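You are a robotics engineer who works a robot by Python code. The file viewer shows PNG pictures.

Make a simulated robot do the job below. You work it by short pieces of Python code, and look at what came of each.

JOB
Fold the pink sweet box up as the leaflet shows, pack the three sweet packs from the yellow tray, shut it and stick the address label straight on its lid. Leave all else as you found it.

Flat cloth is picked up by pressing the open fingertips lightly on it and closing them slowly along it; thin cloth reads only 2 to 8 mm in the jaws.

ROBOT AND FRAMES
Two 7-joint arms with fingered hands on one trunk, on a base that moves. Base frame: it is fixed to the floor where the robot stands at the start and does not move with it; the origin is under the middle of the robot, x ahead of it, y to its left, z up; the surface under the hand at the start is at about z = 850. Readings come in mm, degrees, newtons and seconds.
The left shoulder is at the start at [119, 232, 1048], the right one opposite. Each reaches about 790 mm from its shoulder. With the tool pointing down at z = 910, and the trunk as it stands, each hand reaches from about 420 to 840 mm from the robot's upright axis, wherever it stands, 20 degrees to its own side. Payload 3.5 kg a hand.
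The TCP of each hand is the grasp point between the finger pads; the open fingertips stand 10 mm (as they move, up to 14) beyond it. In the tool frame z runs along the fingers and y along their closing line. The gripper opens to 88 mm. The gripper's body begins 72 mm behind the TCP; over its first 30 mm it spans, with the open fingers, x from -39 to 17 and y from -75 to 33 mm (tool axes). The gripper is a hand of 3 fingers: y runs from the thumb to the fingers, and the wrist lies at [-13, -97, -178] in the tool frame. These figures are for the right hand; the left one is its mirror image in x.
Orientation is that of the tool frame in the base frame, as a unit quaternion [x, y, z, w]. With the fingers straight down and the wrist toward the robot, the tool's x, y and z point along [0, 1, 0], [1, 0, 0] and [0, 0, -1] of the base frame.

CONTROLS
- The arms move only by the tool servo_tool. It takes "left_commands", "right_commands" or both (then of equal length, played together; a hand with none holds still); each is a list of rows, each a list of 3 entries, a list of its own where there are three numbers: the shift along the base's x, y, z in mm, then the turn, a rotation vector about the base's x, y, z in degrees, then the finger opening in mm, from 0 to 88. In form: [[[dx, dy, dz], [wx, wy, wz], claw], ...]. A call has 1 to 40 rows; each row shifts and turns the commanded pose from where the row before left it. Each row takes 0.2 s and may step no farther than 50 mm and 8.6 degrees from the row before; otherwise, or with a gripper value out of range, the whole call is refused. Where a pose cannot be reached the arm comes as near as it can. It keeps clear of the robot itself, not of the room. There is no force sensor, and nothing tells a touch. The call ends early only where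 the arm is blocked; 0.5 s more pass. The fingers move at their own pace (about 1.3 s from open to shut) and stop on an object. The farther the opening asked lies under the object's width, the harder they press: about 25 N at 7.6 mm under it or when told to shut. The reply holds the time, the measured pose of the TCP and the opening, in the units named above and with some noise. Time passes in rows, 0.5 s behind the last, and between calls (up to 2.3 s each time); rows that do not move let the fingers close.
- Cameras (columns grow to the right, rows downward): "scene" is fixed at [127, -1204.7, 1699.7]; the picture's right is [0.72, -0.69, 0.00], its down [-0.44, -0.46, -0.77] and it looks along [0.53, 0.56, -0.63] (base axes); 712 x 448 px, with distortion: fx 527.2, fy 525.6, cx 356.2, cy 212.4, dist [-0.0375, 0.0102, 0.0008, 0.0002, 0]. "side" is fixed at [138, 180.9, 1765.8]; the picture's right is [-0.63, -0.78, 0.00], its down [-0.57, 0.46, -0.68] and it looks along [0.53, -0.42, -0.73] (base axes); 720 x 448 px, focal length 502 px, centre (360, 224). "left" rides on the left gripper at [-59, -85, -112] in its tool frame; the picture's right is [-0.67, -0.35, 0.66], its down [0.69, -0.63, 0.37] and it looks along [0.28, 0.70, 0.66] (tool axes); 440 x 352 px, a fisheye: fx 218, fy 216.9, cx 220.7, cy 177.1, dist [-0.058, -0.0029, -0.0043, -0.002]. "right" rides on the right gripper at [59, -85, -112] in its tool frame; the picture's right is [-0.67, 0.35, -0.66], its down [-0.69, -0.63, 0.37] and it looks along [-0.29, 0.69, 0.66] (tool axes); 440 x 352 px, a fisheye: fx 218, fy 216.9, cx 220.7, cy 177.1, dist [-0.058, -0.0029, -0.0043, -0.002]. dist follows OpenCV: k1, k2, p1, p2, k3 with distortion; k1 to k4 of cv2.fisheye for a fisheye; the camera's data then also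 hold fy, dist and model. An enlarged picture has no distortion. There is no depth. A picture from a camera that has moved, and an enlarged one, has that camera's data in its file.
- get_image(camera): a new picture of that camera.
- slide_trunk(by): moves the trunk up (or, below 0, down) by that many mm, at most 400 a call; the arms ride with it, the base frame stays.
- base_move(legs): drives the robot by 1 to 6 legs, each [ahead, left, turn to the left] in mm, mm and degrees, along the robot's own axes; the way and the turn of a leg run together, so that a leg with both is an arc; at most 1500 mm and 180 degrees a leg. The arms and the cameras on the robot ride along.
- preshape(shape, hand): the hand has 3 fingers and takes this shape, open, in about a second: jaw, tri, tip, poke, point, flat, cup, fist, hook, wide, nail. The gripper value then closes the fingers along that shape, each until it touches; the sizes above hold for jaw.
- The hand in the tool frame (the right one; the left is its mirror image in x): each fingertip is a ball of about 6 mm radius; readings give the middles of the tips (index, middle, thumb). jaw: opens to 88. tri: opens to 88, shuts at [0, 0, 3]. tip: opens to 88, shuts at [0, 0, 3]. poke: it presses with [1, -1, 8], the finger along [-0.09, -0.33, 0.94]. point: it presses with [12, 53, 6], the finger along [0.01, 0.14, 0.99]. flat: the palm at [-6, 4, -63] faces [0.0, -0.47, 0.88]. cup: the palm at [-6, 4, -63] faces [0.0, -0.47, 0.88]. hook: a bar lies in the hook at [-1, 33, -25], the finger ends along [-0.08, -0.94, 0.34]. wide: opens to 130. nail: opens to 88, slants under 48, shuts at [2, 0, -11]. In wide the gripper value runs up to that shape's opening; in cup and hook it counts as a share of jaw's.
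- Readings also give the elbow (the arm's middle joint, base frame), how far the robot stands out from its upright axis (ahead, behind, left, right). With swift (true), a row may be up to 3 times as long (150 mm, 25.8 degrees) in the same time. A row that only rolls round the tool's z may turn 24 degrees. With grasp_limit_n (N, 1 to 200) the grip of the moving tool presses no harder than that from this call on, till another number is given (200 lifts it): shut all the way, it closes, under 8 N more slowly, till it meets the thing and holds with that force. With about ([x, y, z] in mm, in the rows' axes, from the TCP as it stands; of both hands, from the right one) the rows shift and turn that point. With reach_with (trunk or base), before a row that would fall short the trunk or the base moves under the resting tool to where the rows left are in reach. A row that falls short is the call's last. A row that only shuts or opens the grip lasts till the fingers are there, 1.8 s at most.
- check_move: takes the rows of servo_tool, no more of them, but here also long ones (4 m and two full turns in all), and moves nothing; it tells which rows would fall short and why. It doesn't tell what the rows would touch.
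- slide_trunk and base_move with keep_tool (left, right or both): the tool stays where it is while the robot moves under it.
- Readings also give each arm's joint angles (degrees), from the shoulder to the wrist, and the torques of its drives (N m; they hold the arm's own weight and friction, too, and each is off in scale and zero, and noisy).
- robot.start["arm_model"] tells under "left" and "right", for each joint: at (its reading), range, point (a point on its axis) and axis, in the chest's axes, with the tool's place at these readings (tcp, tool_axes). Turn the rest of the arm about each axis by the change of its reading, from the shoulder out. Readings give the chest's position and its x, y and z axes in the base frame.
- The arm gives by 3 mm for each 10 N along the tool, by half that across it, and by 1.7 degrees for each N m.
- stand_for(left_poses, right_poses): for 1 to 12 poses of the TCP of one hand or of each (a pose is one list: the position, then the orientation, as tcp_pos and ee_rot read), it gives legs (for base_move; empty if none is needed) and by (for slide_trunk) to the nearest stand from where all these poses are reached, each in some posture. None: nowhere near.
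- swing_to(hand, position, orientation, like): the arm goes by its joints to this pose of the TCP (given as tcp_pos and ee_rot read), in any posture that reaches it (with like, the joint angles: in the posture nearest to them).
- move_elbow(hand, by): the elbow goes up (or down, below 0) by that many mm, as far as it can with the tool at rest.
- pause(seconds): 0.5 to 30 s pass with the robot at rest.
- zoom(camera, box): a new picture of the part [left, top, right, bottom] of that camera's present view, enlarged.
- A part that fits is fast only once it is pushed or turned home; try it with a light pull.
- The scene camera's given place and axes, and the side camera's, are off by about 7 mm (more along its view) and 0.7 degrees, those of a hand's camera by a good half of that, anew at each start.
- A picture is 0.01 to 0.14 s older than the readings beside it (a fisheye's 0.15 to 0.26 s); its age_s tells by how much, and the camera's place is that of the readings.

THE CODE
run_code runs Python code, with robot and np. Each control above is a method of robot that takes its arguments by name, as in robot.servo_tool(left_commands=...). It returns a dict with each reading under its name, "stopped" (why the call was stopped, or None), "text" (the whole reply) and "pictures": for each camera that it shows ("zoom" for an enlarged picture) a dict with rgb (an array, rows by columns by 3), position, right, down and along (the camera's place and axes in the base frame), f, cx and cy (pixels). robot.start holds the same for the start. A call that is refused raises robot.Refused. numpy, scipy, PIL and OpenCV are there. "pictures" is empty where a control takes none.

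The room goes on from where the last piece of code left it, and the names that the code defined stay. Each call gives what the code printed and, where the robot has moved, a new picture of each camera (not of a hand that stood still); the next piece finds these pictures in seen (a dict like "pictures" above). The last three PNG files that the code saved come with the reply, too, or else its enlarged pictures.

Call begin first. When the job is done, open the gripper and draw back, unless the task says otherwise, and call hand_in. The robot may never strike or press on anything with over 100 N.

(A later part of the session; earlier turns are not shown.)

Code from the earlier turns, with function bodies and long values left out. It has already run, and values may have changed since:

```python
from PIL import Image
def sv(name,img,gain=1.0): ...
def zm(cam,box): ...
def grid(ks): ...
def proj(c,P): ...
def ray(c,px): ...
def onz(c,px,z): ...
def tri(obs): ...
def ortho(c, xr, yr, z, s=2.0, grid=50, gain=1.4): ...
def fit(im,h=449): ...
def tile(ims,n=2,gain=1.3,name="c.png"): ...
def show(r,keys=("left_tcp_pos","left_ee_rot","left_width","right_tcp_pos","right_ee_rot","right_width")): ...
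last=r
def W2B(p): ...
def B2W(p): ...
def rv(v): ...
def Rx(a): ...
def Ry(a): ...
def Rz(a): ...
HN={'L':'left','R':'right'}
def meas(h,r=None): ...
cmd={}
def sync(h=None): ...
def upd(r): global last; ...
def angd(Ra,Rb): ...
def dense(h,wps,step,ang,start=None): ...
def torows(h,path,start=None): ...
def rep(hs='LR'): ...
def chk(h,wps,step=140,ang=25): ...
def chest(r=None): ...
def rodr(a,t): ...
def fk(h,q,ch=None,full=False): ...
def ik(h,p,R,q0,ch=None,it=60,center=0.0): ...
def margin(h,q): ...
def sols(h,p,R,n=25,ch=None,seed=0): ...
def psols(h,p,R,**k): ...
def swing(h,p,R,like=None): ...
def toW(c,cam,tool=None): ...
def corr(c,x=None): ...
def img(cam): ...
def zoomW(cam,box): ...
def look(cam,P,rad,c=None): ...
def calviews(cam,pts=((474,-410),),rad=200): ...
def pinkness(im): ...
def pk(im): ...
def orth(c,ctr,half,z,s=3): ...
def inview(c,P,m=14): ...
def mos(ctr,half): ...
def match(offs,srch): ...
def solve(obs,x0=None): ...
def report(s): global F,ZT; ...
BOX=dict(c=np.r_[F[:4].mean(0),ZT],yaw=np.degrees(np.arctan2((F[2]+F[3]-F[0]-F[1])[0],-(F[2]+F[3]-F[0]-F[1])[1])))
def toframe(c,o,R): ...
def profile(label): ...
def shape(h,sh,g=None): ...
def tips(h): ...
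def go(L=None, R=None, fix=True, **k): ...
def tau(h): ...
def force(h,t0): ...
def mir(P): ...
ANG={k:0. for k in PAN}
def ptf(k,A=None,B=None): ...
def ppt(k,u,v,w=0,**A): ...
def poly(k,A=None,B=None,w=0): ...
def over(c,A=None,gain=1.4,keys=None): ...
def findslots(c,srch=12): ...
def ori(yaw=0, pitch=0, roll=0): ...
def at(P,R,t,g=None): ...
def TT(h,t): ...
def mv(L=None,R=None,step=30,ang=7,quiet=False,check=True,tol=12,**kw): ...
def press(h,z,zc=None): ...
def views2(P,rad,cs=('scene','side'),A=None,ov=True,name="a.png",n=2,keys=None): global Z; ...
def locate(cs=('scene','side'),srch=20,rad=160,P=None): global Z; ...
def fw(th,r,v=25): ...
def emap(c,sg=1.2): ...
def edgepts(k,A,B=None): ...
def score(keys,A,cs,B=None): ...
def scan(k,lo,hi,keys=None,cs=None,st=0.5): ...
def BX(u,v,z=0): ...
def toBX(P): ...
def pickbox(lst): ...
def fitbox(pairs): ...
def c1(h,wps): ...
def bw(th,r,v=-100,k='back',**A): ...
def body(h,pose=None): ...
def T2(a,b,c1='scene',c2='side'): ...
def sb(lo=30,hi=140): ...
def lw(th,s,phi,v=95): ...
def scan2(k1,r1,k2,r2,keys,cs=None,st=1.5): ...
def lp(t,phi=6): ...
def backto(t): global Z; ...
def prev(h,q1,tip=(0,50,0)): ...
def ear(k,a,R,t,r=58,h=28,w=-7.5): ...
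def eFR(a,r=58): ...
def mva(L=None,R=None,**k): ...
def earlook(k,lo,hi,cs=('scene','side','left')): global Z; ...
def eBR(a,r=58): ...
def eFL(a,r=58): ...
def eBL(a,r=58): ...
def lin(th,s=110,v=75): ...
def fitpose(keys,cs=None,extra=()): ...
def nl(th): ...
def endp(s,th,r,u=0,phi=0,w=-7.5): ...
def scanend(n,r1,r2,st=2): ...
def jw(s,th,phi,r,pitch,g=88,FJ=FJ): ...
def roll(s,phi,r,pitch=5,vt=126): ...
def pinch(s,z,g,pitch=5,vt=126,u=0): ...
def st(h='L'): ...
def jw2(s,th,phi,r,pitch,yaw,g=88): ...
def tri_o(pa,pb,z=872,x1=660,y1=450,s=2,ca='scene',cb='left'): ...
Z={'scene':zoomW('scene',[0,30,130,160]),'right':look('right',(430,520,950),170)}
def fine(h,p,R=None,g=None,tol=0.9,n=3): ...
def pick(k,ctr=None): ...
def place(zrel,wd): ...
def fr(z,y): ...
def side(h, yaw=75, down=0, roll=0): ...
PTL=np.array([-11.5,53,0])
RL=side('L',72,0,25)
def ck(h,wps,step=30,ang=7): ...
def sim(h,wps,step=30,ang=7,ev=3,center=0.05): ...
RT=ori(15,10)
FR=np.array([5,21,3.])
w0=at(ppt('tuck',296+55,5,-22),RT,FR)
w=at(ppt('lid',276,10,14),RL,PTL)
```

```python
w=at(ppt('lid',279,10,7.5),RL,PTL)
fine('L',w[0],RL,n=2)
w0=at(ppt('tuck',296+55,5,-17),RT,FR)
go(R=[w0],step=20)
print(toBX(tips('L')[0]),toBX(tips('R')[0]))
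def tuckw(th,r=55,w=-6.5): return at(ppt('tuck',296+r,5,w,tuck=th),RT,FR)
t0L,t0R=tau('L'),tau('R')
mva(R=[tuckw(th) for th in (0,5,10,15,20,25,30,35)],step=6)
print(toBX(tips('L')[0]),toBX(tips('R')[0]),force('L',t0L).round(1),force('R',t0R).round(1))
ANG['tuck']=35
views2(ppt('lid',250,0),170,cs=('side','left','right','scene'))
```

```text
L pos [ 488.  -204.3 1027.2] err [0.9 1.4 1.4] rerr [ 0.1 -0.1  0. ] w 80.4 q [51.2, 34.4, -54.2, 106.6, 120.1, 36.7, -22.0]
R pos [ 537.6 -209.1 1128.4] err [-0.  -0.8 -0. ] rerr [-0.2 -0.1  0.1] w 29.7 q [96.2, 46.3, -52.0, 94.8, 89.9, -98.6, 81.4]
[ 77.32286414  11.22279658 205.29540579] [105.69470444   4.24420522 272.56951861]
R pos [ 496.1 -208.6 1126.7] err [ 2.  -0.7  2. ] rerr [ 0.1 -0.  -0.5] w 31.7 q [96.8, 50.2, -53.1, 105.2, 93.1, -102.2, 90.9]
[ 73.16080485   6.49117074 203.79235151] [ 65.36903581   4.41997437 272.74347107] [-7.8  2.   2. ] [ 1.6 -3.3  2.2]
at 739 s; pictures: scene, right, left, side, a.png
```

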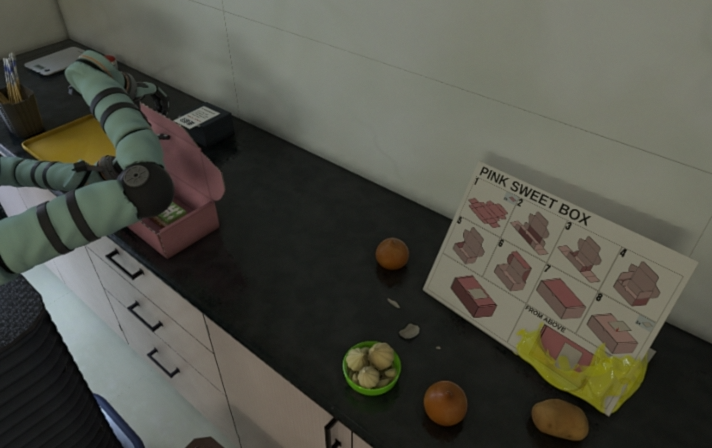

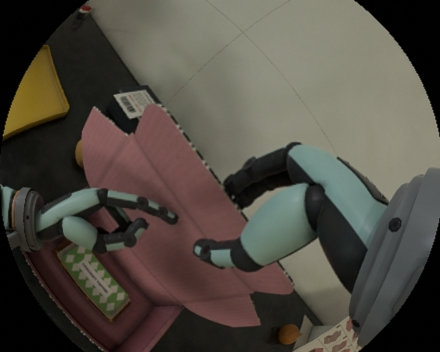

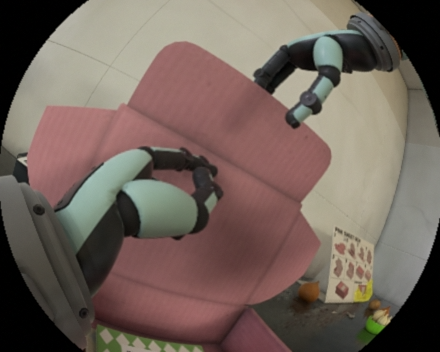

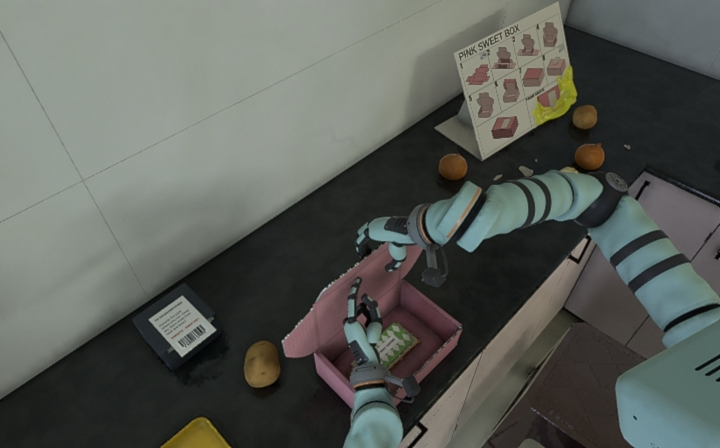

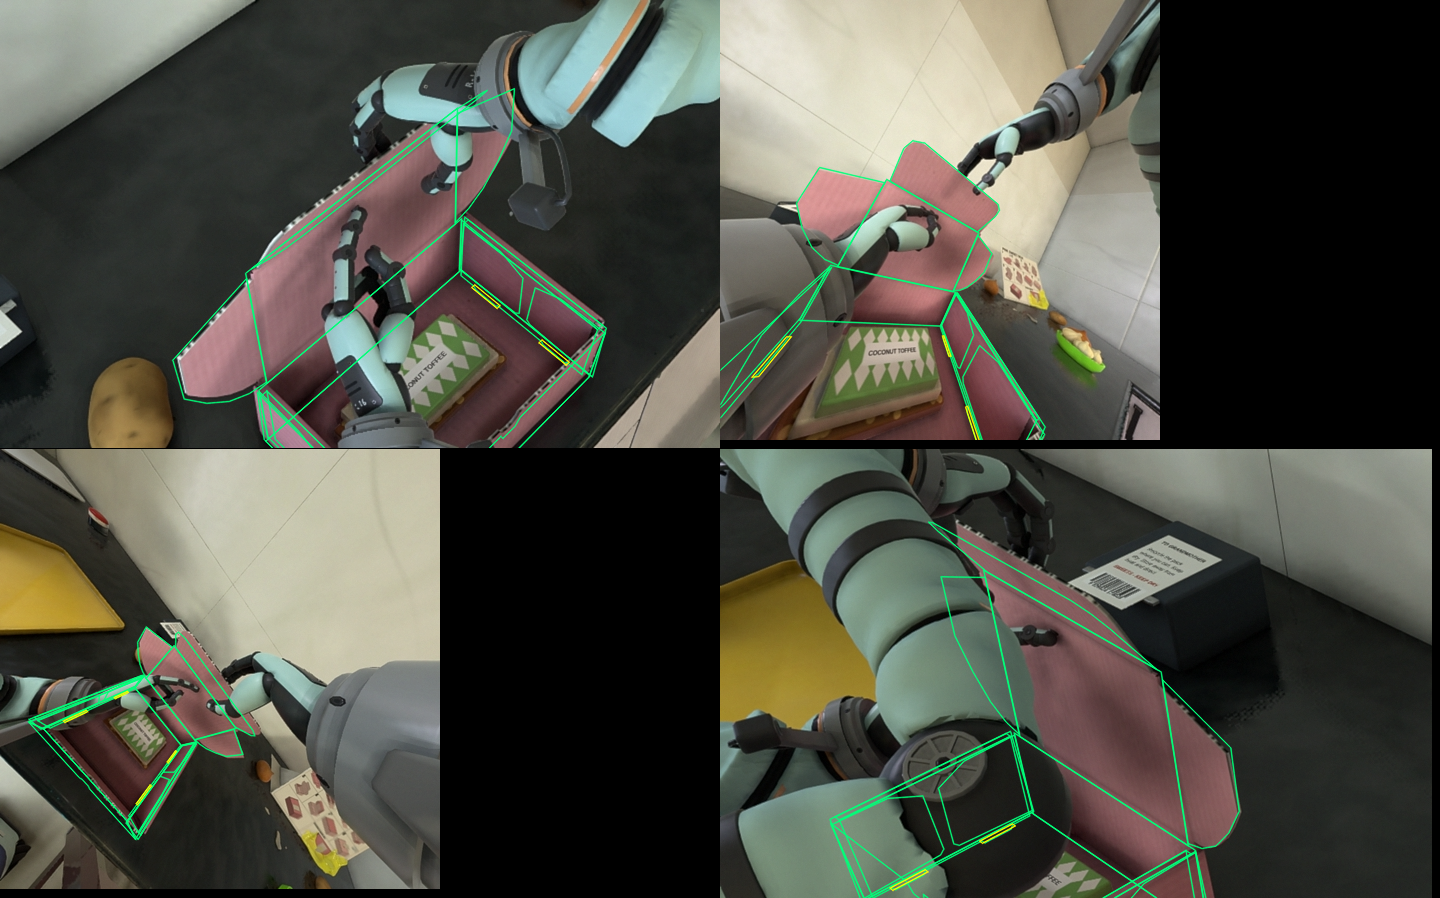

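```python
scan2('lid',(-4,10),'tuck',(10,50),['lid','tuck','flL','flR'],[Z['side'],Z['left']])
tk=ANG['tuck']
mva(R=[tuckw(th-ANG['lid']*0) for th in range(40,76,5)],step=6)
print(toBX(tips('L')[0]),toBX(tips('R')[0]),force('L',t0L).round(1),force('R',t0R).round(1))
ANG['tuck']=72
views2(ppt('lid',250,0),170,cs=('side','left','right','scene'))
scan2('lid',(-4,14),'tuck',(50,90),['lid','tuck','flL','flR'],[Z['side'],Z['left'],Z['right']])
```

```text
lid 0.5 tuck 23.5 score 24.2
R pos [ 464.6 -207.  1099. ] err [1.2 0.6 2.1] rerr [-0.1 -0.1  0.1] w 30.5 q [94.6, 52.4, -54.9, 114.8, 91.7, -103.0, 98.0]
[ 78.90193302  10.69110638 205.50176525] [ 28.51306932   4.81207258 245.79706922] [-3.7 -1.1 -1.2] [-2.  -3.1  6.3]
lid -1.7 tuck 77.5 score 36.8
at 742 s; pictures: scene, right, left, side, a.png
```

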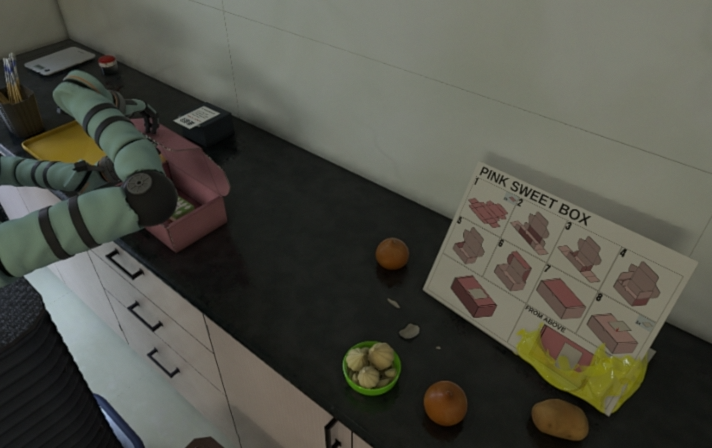

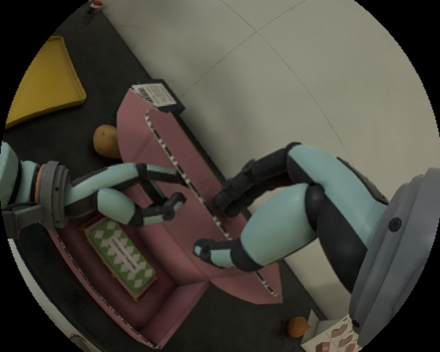

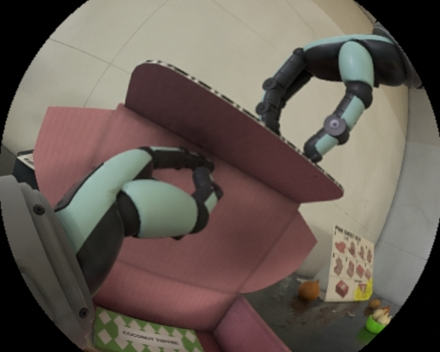

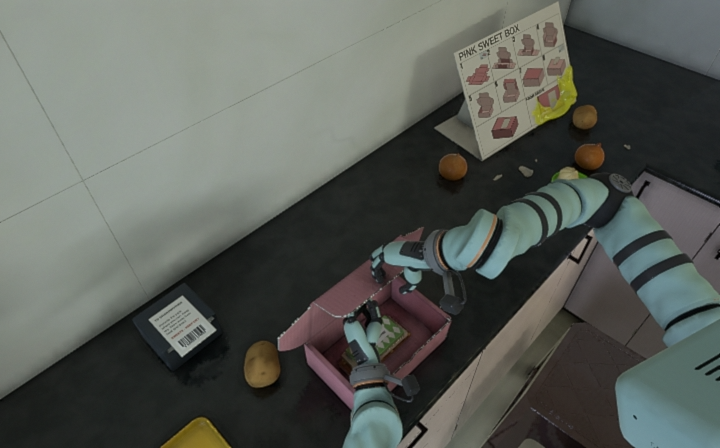

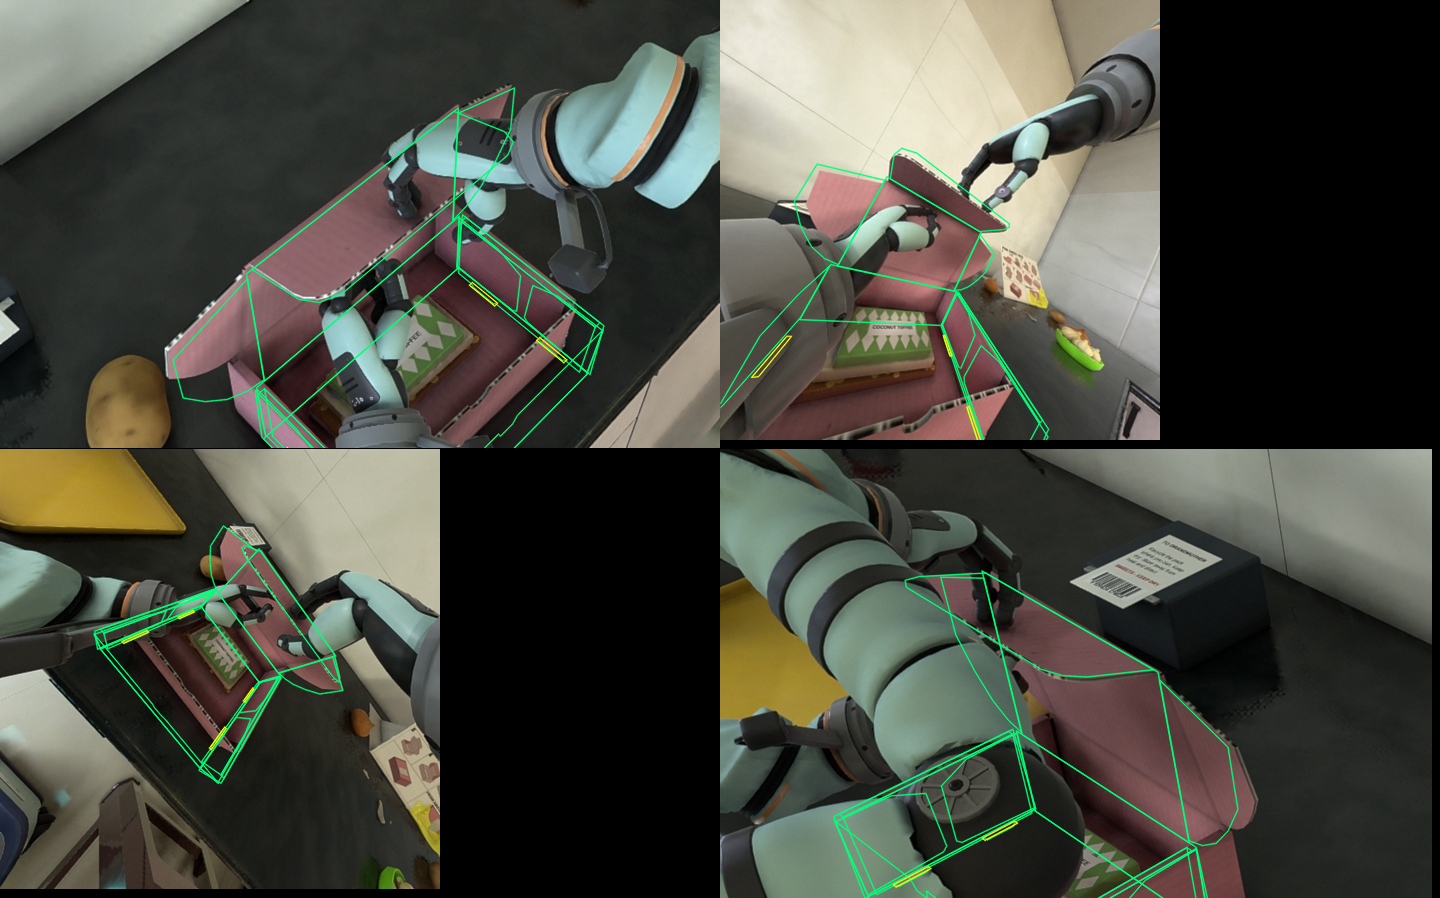

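```python
BOX['c']=BOX['c']+[34,0,0];ANG['lid']=12;ANG['tuck']=62
cs=[Z['side'],Z['left'],Z['right'],Z['scene']]
for i in range(2):
    fitpose(['lid','flL','flR','front','outL','outR','back'],cs,extra=('lid',))
scan('tuck',40,90,['tuck'],cs)
tile([over(c) for c in cs],2,1,'a.png')
```

```text
BOX [ 481.  -201.3] -1.44 {'lid': 10.9} score 45.1
BOX [ 481.  -201.5] -1.39 {'lid': 10.8} score 45.1
tuck 63.0 each [('side', 62.0, np.float32(1.8)), ('left', 65.5, np.float32(2.9)), ('right', 62.5, np.float32(1.6)), ('scene', 63.0, np.float32(2.7))]
at 742 s; pictures: a.png
```

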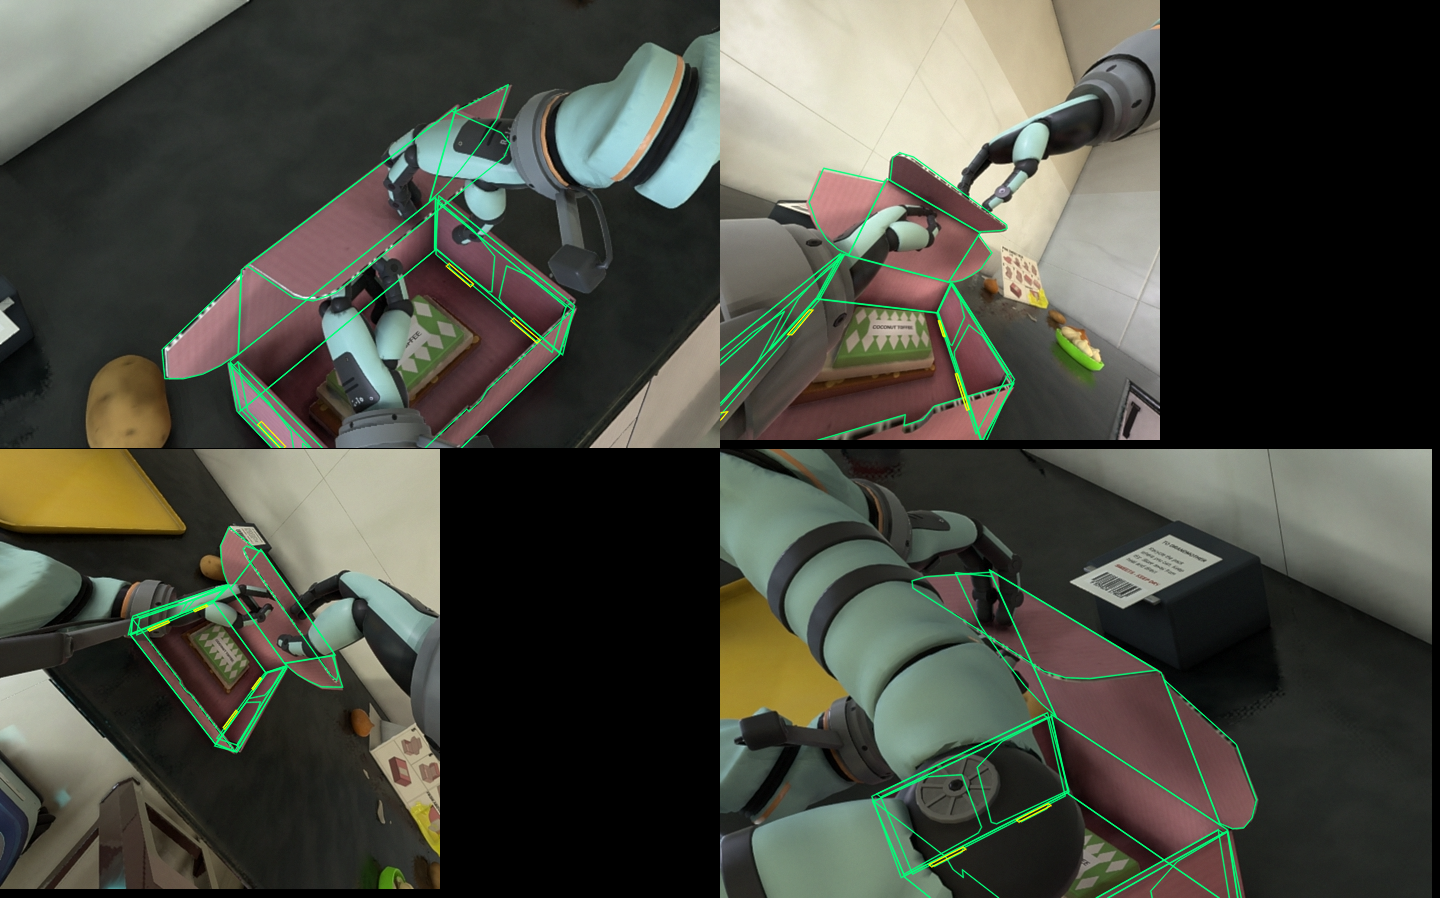

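```python
def refit(P=None,rad=170,extra=('lid',),keys=('lid','flL','flR','front','outL','outR','back'),cams=('side','left','right','scene'),sc=(),n=2):
    global Z,cs
    P=ppt('lid',230,0,30) if P is None else P
    Z={c:look(c,P,rad) for c in cams};cs=list(Z.values())
    for i in range(n): fitpose(list(keys),cs,extra=extra)
    for k,lo,hi in sc: scan(k,lo,hi,[k],cs)
    tile([over(c) for c in cs],2,1,'a.png')
print(toBX(tips('R')[0]),toBX(ppt('tuck',351,5,-6.5)),toBX(tips('L')[0]),toBX(ppt('lid',279,10,7.5)))
mva(R=[tuckw(th) for th in range(67,88,5)],step=6)
ANG['tuck']=85
refit(sc=[('tuck',60,100)])
```

```text
[ -1.42125974   3.9558624  245.79706922] [  6.23372449   5.         242.59275569] [ 48.86877167  10.62769601 205.50176525] [ 51.34888916  10.         200.97328568]
R pos [ 461. -205. 1073.] err [-1.9  1.8 -1.5] rerr [-0.2 -0.2  0.4] w 31.2 q [91.6, 51.9, -56.2, 116.8, 87.7, -101.7, 99.1]
BOX [ 481.4 -201.4] -1.24 {'lid': 10.4} score 45.3
BOX [ 481.4 -201.4] -1.22 {'lid': 10.4} score 45.3
tuck 90.0 each [('side', 87.5, np.float32(1.8)), ('left', 91.5, np.float32(3.2)), ('right', 60.0, np.float32(1.3)), ('scene', 90.0, np.float32(1.8))]
at 743 s; pictures: scene, right, left, side, a.png
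```

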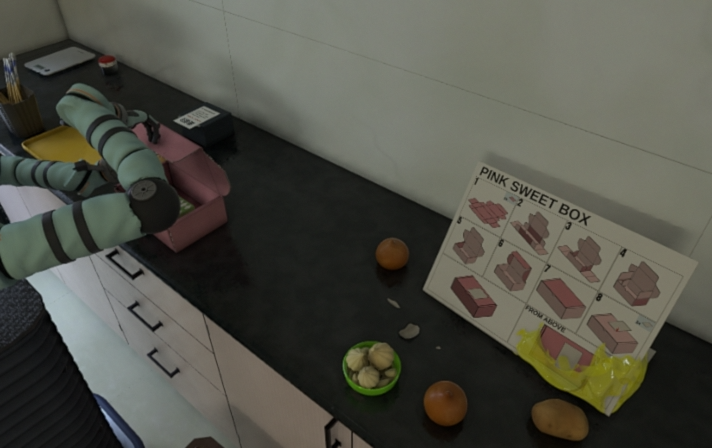

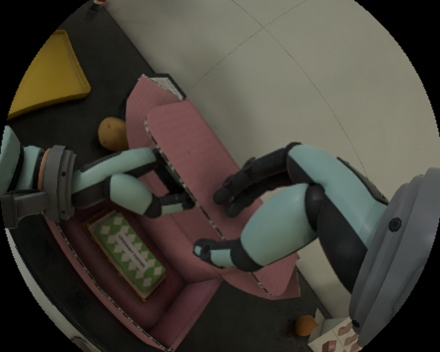

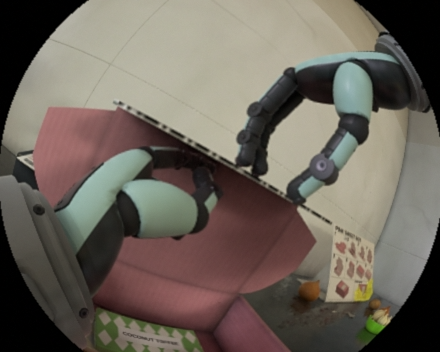

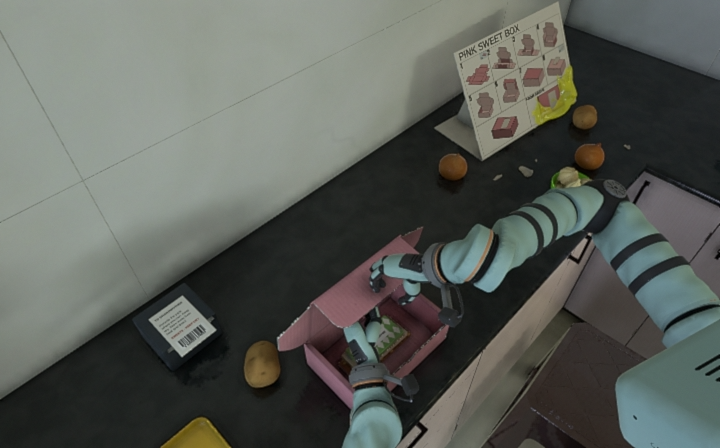

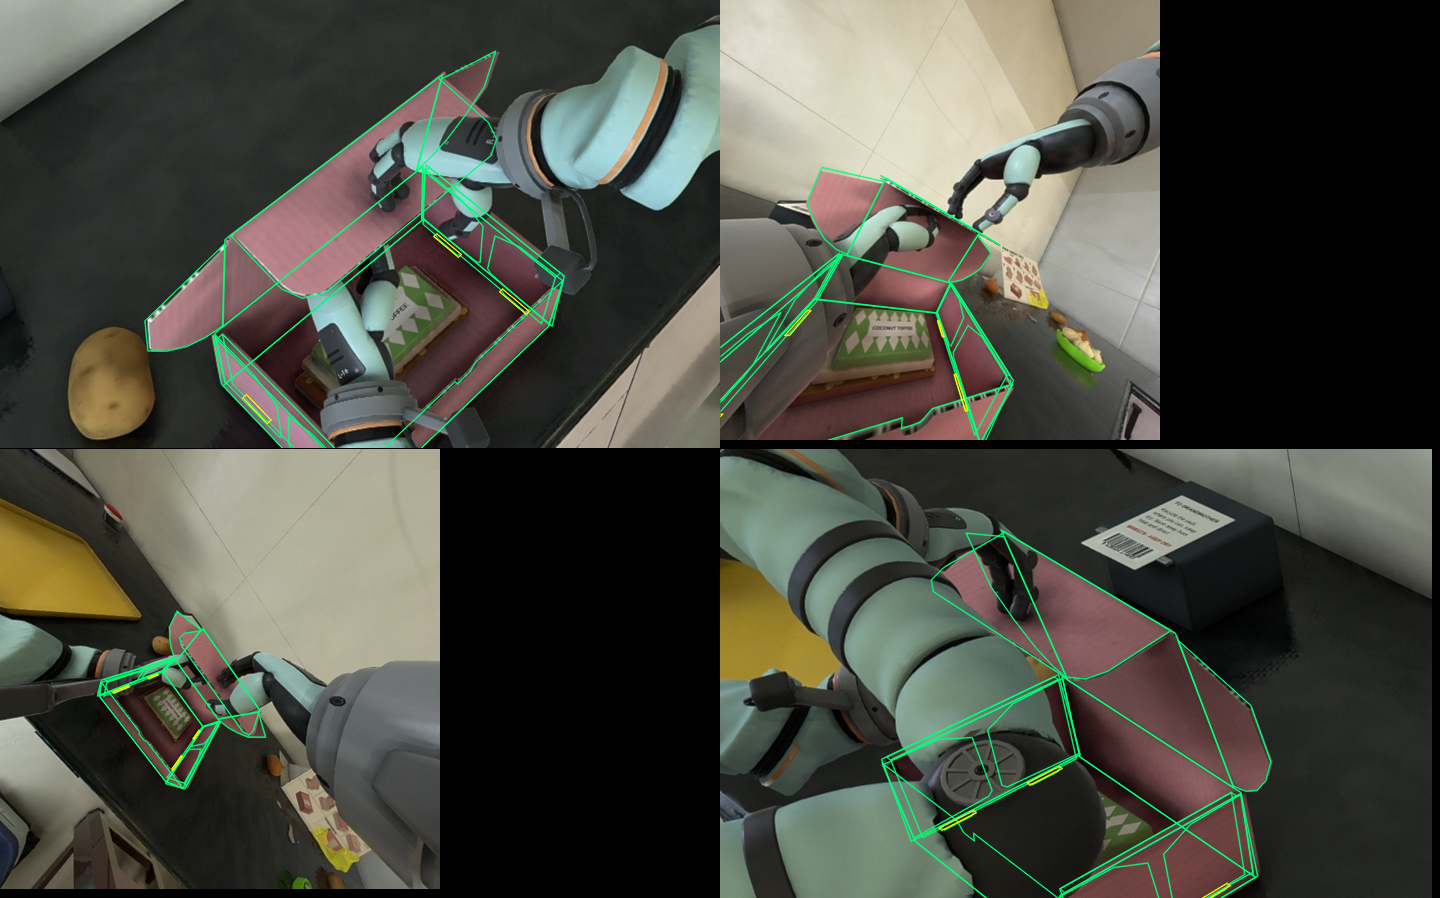

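```python
w=at(ppt('lid',255,10,8),RL,PTL)
mva(L=[w],step=6)
mva(R=[tuckw(th,55,-7.5) for th in range(93,109,5)],step=6)
ANG['tuck']=108
refit(sc=[('tuck',85,125)],n=1)
Image.open('a.png').save('b.png')
A1=dict(ANG)
mva(R=[tuckw(th,55,-7.5) for th in (100,90,80,70)]+[tuckw(60,55,-15)],step=12,quiet=True)
p=cmd['R'][0];mv(R=[(p+[-10,-10,40],None),((430,-400,1170),ori(30,10))],step=30)
p=cmd['L'][0];mva(L=[(p+[-25,30,0],None),((450,20,1040),None)],step=30)
ANG['tuck']=70
refit(sc=[('tuck',40,100)])
```

```text
L pos [ 495.2 -205.6 1000.3] err [-0.2  0.   0.8] rerr [ 0.1 -0.1  0.1] w 80.5 q [47.8, 31.5, -52.5, 101.6, 112.4, 31.9, -15.1]
R pos [ 465.9 -206.9 1058.1] err [-1.  -0.   2.1] rerr [ 0.3  0.1 -0.1] w 31.0 q [89.5, 51.6, -56.8, 116.9, 84.8, -100.4, 99.1]
BOX [ 480.6 -201.1] -1.16 {'lid': 9.5} score 44.9
tuck 108.0 each [('side', 100.5, np.float32(1.3)), ('left', 108.0, np.float32(2.2)), ('right', 105.0, np.float32(1.3)), ('scene', 109.0, np.float32(1.4))]
R pos [ 429.1 -401.5 1168.2] err [-0.9 -1.5 -1.8] rerr [-0.4  0.2 -0.3] w 30.7 q [74.9, 86.9, -26.5, 113.7, 121.2, -87.9, 47.0]
L pos [ 451.2   22.1 1042.8] err [1.2 2.1 2.8] rerr [0. 0. 0.] w 80.5 q [15.2, 45.2, -7.4, 119.5, 101.7, -9.4, 23.5]
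BOX [ 481.3 -201.5] -1.34 {'lid': 0.5} score 45.3
BOX [ 481.4 -201.5] -1.33 {'lid': 0.6} score 45.3
tuck 69.5 each [('side', 69.0, np.float32(3.3)), ('left', 71.5, np.float32(2.3)), ('right', 69.0, np.float32(2.6)), ('scene', 69.5, np.float32(1.8))]
at 753 s; pictures: scene, right, left, side, b.png, a.png
```

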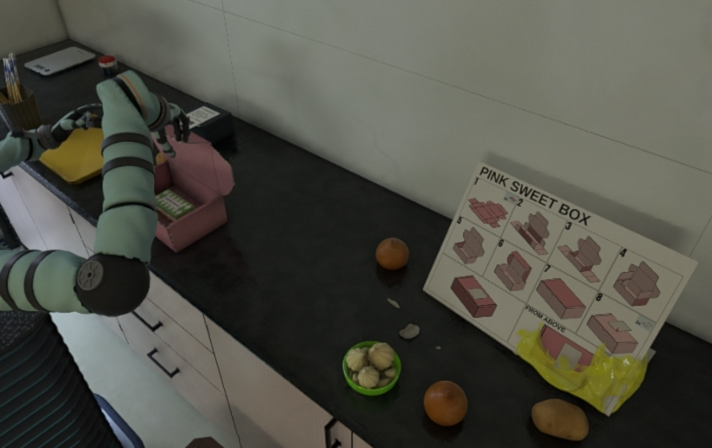

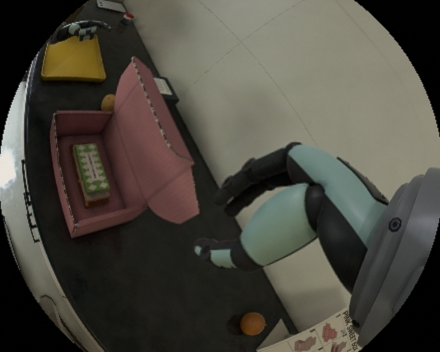

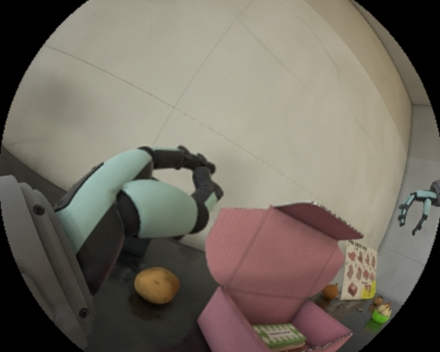

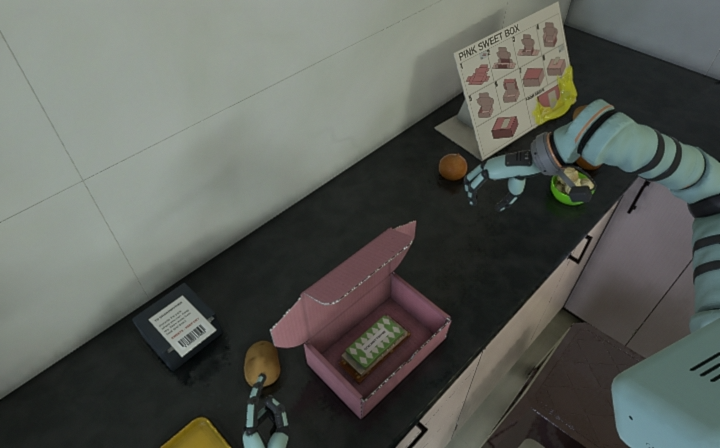

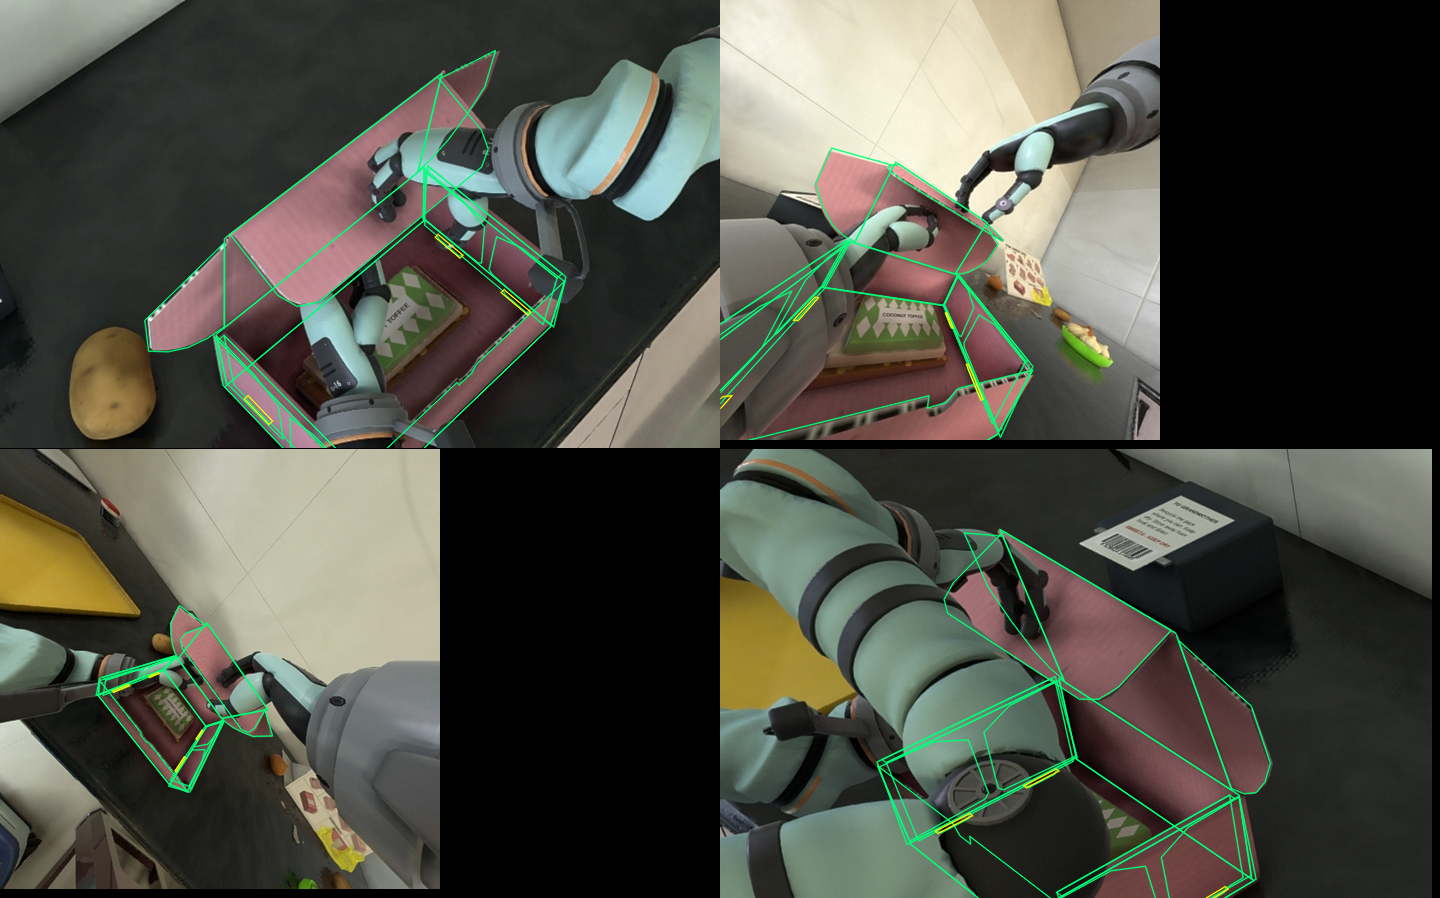

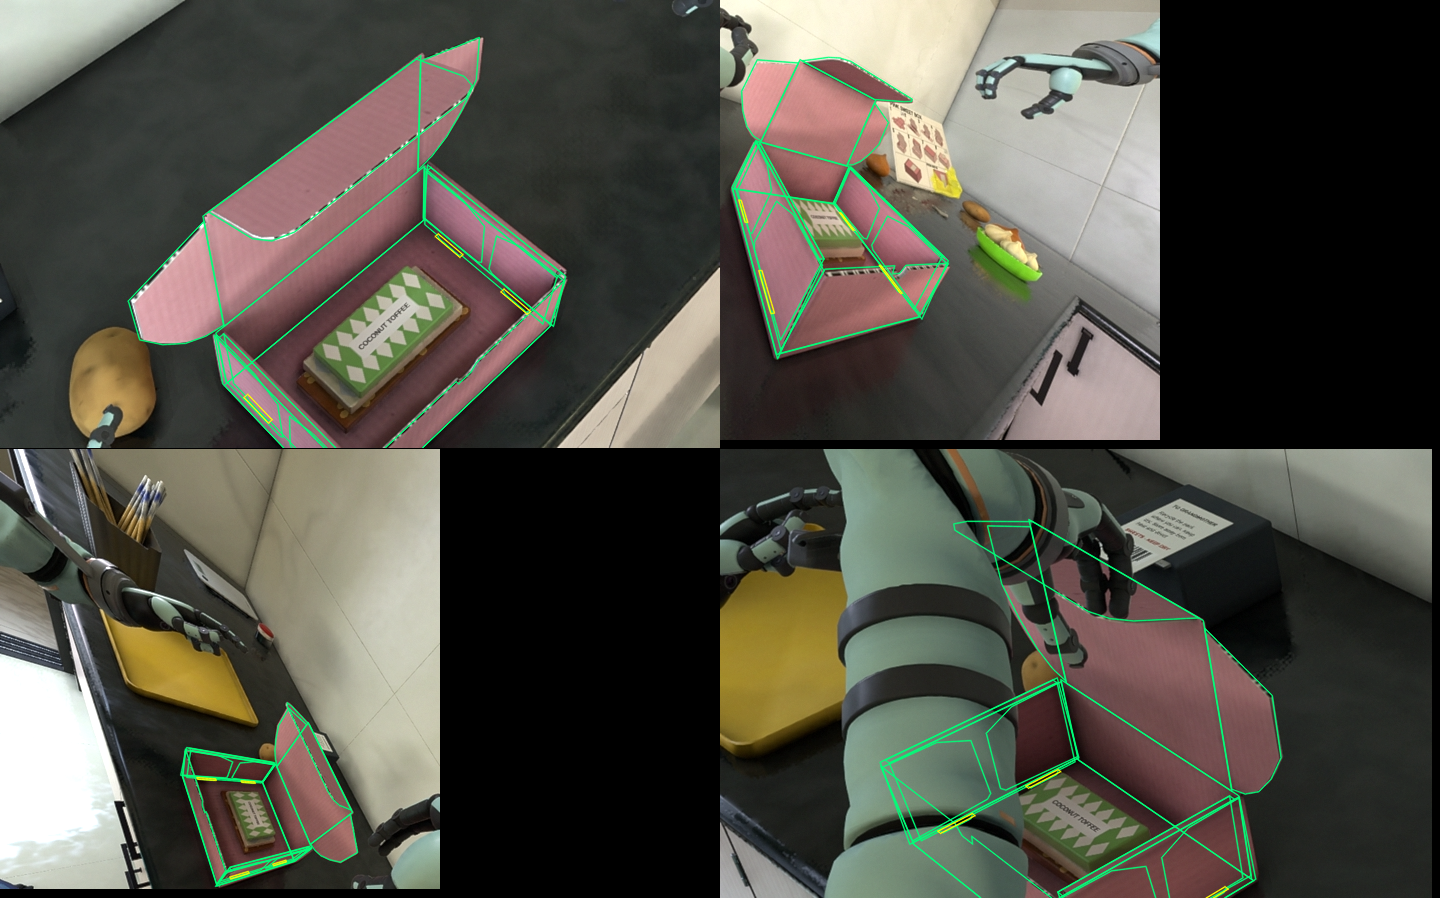

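```python
shape('L','jaw',50)
SL=side('L',88,8,0);FL=np.array([2,31,3.])
def flw(h,ph,d=52,s=60,w=-7,R=None):
    k='fl'+h;sg=1 if h=='L' else -1
    return at(ppt(k,152+s,sg*(107+d),w,**{k:ph}),R if R is not None else (SL if h=='L' else SR),FL*[sg,1,1])
w=flw('L',0,w=-20)
ck('L',[(w[0]+[0,60,10],SL),w]+[flw('L',p) for p in range(0,101,10)]);sim('L',[(w[0]+[0,60,10],SL),w]+[flw('L',p) for p in range(0,101,10)])
RH=ori(45,3)
ck('R',[(BX(-45,-60,170),RH,0),(BX(-20,-20,100),RH),(BX(2,-10,70),RH),(BX(2,-10,42),RH)])
print(body('R',(BX(2,-10,42),RH)),body('L',flw('L',100)),body('L',w))
```

```text
L jaw 48.9 [[-5.2, 30.6, 2.7], [9.0, 31.2, 2.3], [0.0, -29.9, 2.9]]
L 19 every row is in reach
0 [ 20.  48. -11. 114. 105. -13.  28.] 0.001 [ 94. 300. 926.]
3 [ 36.  50. -18.  95. 120. -32.  36.] 0.0 [161. 293. 961.]
6 [ 44.  47. -26.  89. 118. -33.  41.] 0.0 [195. 272. 970.]
9 [ 43.  50. -29.  95. 112. -26.  46.] 0.0 [187. 282. 973.]
12 [ 41.  54. -33. 103. 105. -20.  53.] 0.0 [176. 298. 983.]
15 [ 43.  57. -39. 108.  86. -13.  71.] 0.0 [179. 306. 997.]
18 [ 41.  51. -35. 110.  71. -20.  85.] 0.0 [181. 285. 969.]
R 13 every row is in reach
{'cam': ([-115.0, -37.0, 158.0], 25), 'flange': ([-31.0, -63.0, 161.0], 44), 'wrist': ([-62.0, -96.0, 215.0], 48)} {'cam': ([-102.0, 214.0, 223.0], 25), 'flange': ([-63.0, 227.0, 145.0], 44), 'wrist': ([-107.0, 281.0, 152.0], 48)} {'cam': ([-30.0, 268.0, 220.0], 25), 'flange': ([9.0, 281.0, 142.0], 44), 'wrist': ([-35.0, 335.0, 150.0], 48)}
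at 756 s; pictures: scene, left, side
```

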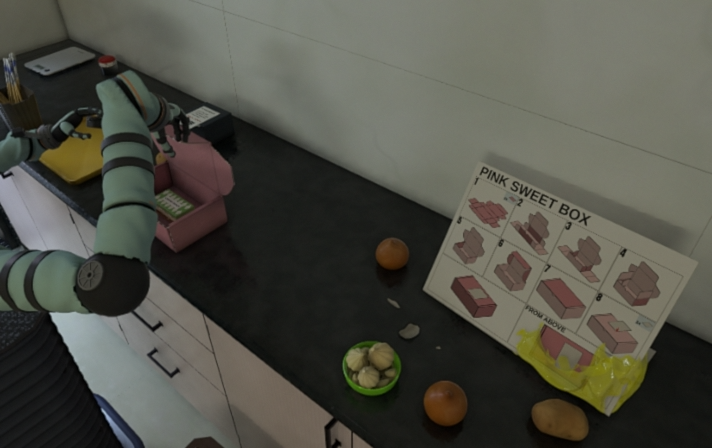

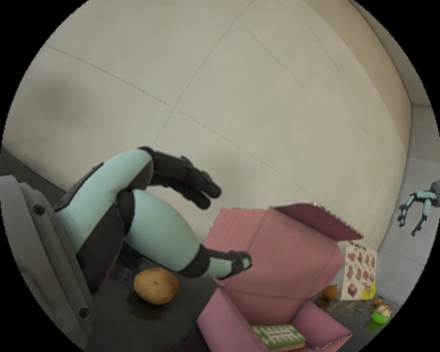

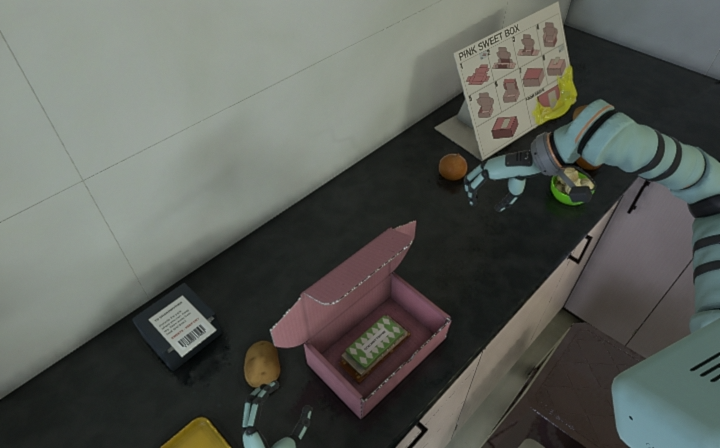

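```python
o=ortho(Z['side'],(400,570),(-330,-70),891.5,3,20);tile([o],1,1,'b.png')
go(R=[(BX(-50,-90,200),RH,8),(BX(-25,-25,110),RH),(BX(5,-10,65),RH)],step=25)
fine('R',BX(6,-10,51),RH,n=2)
t0R=tau('R')
mva(R=[(BX(6,-10,39.5),RH)],step=4)
print(force('R',t0R).round(1),last['right_fingertips'])
w=flw('L',0,w=-18)
go(L=[(w[0]+[0,60,10],SL),w],step=25)
print(toBX(tips('L')[0]),toBX(tips('L')[2]),B2W(last['left_elbow']))
refit(n=1)
```

```text
R pos [ 486.6 -212.1  918.6] err [ 0.4 -0.4 -1.4] rerr [-0.2 -0.2 -0.1] w 7.6 q [65.8, 44.7, -47.3, 103.3, 81.2, -77.9, 41.8]
R pos [ 487.8 -212.4  906.9] err [ 0.7 -0.7  0.9] rerr [0.2 0.4 0. ] w 7.6 q [64.4, 44.2, -47.5, 102.4, 80.2, -76.3, 40.3]
R pos [ 484.9 -211.1  899.8] err [-2.3  0.6  5.3] rerr [-0.3 -0.   0.3] w 8.5 q [64.0, 43.7, -48.0, 102.0, 79.3, -75.8, 39.5]
[-2.5 -3.7 14. ] [[4.9, 10.4, 3.2], [-9.3, 10.1, 3.5], [-0.8, -9.6, 1.5]]
L pos [551.5 -43.7 993.5] err [ 0.3 -1.2  0.3] rerr [-0.1  0.2 -0.5] w 49.5 q [44.3, 46.6, -27.5, 90.5, 114.3, -30.5, 43.8]
[ 97.16944643 156.87560146 143.18219504] [ 35.770493   155.37410092 137.9482659 ] [199.69452302 265.99300268 966.8       ]
BOX [ 481.7 -201.9] -1.06 {'lid': 0.8} score 45.5
at 767 s; pictures: scene, right, left, side, b.png, a.png
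```

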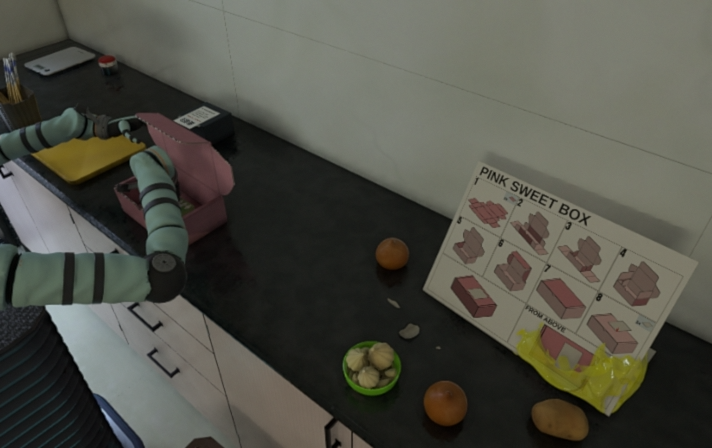

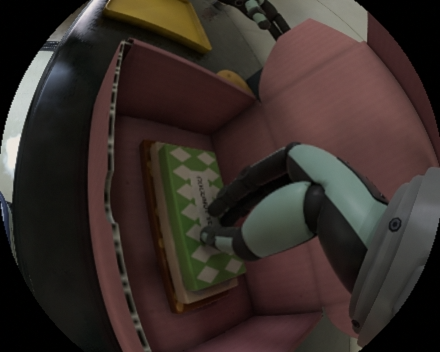

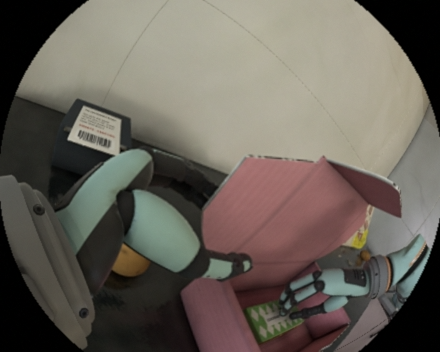

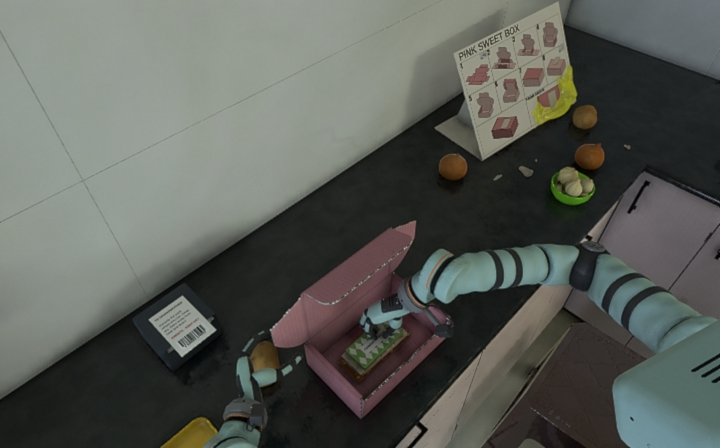

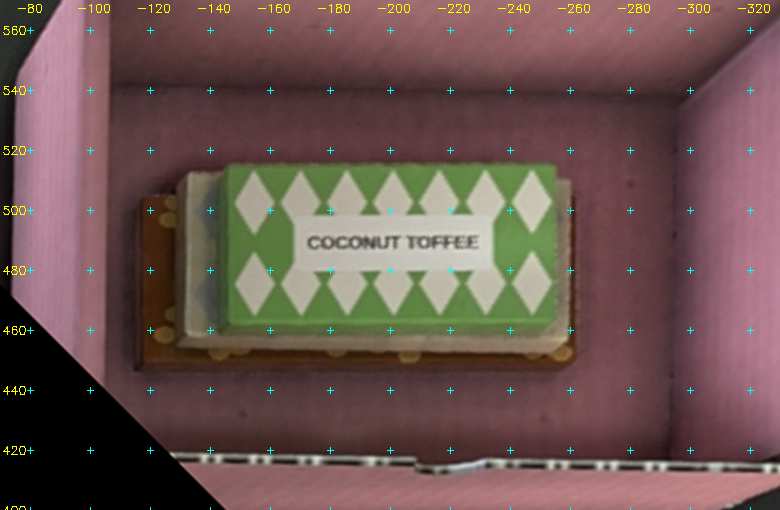

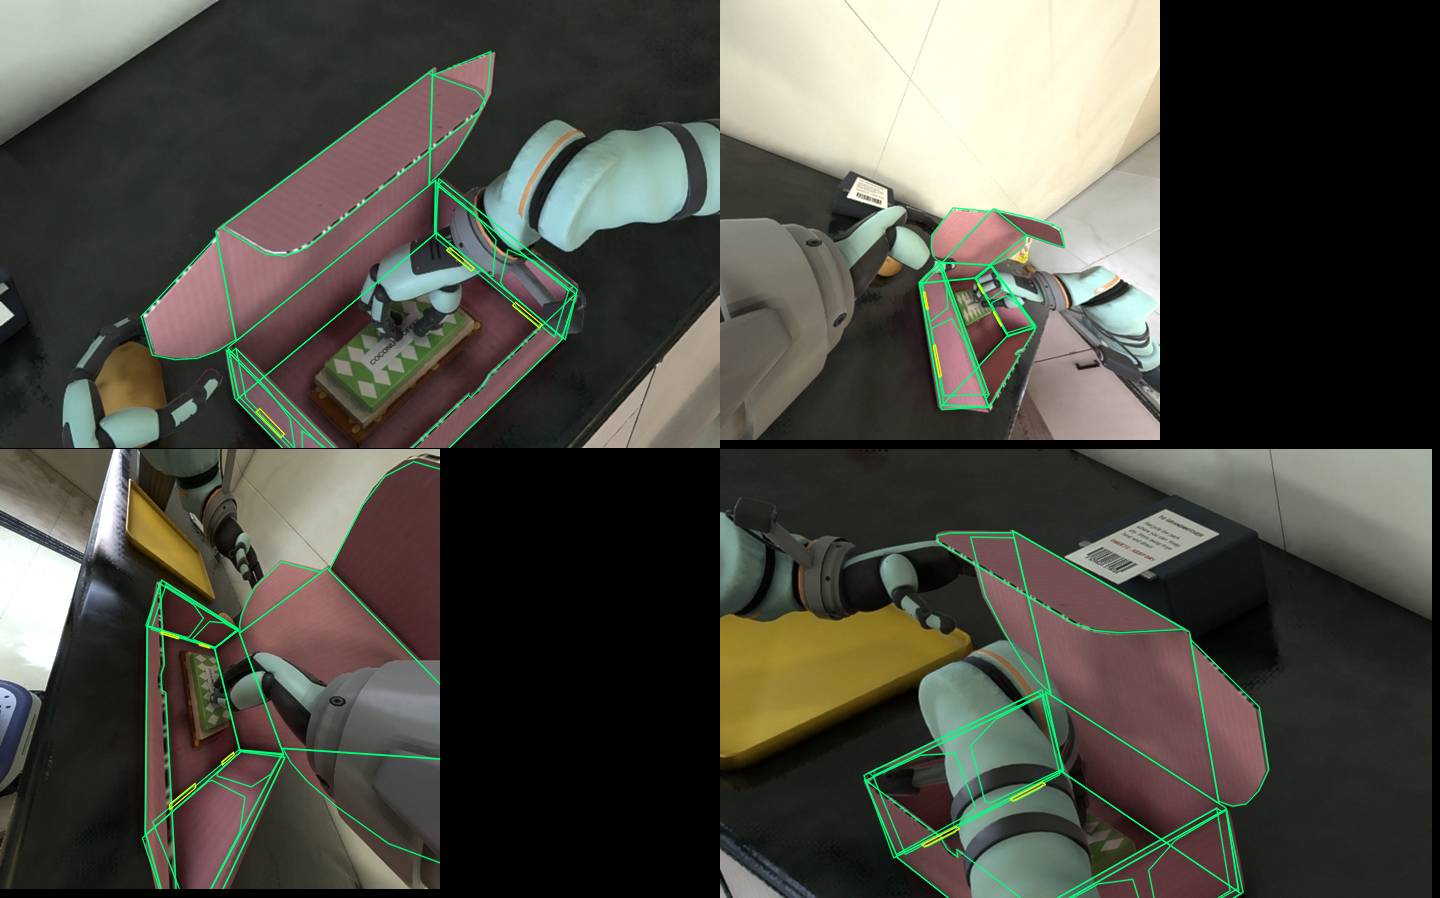

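```python
mva(L=[flw('L',p,d=54,s=56,w=-6.5) for p in range(0,51,5)],step=6)
ANG['flL']=45
refit(keys=('lid','tuck','flR','front','outL','outR','back'),sc=[('flL',5,70)],n=1)
```

```text
L pos [494.8 -52.7 989.5] err [-0.3  1.  -1.3] rerr [ 0.1 -0.3  0.2] w 49.7 q [39.4, 55.4, -33.3, 106.2, 97.8, -17.6, 58.4]
BOX [ 481.2 -200.5] -1.85 {'lid': 9.3} score 46.1
flL 45.0 each [('side', 44.0, np.float32(1.9)), ('left', 41.5, np.float32(2.7)), ('right', 68.0, np.float32(1.7)), ('scene', 46.0, np.float32(1.8))]
at 770 s; pictures: scene, left, side, a.png
```

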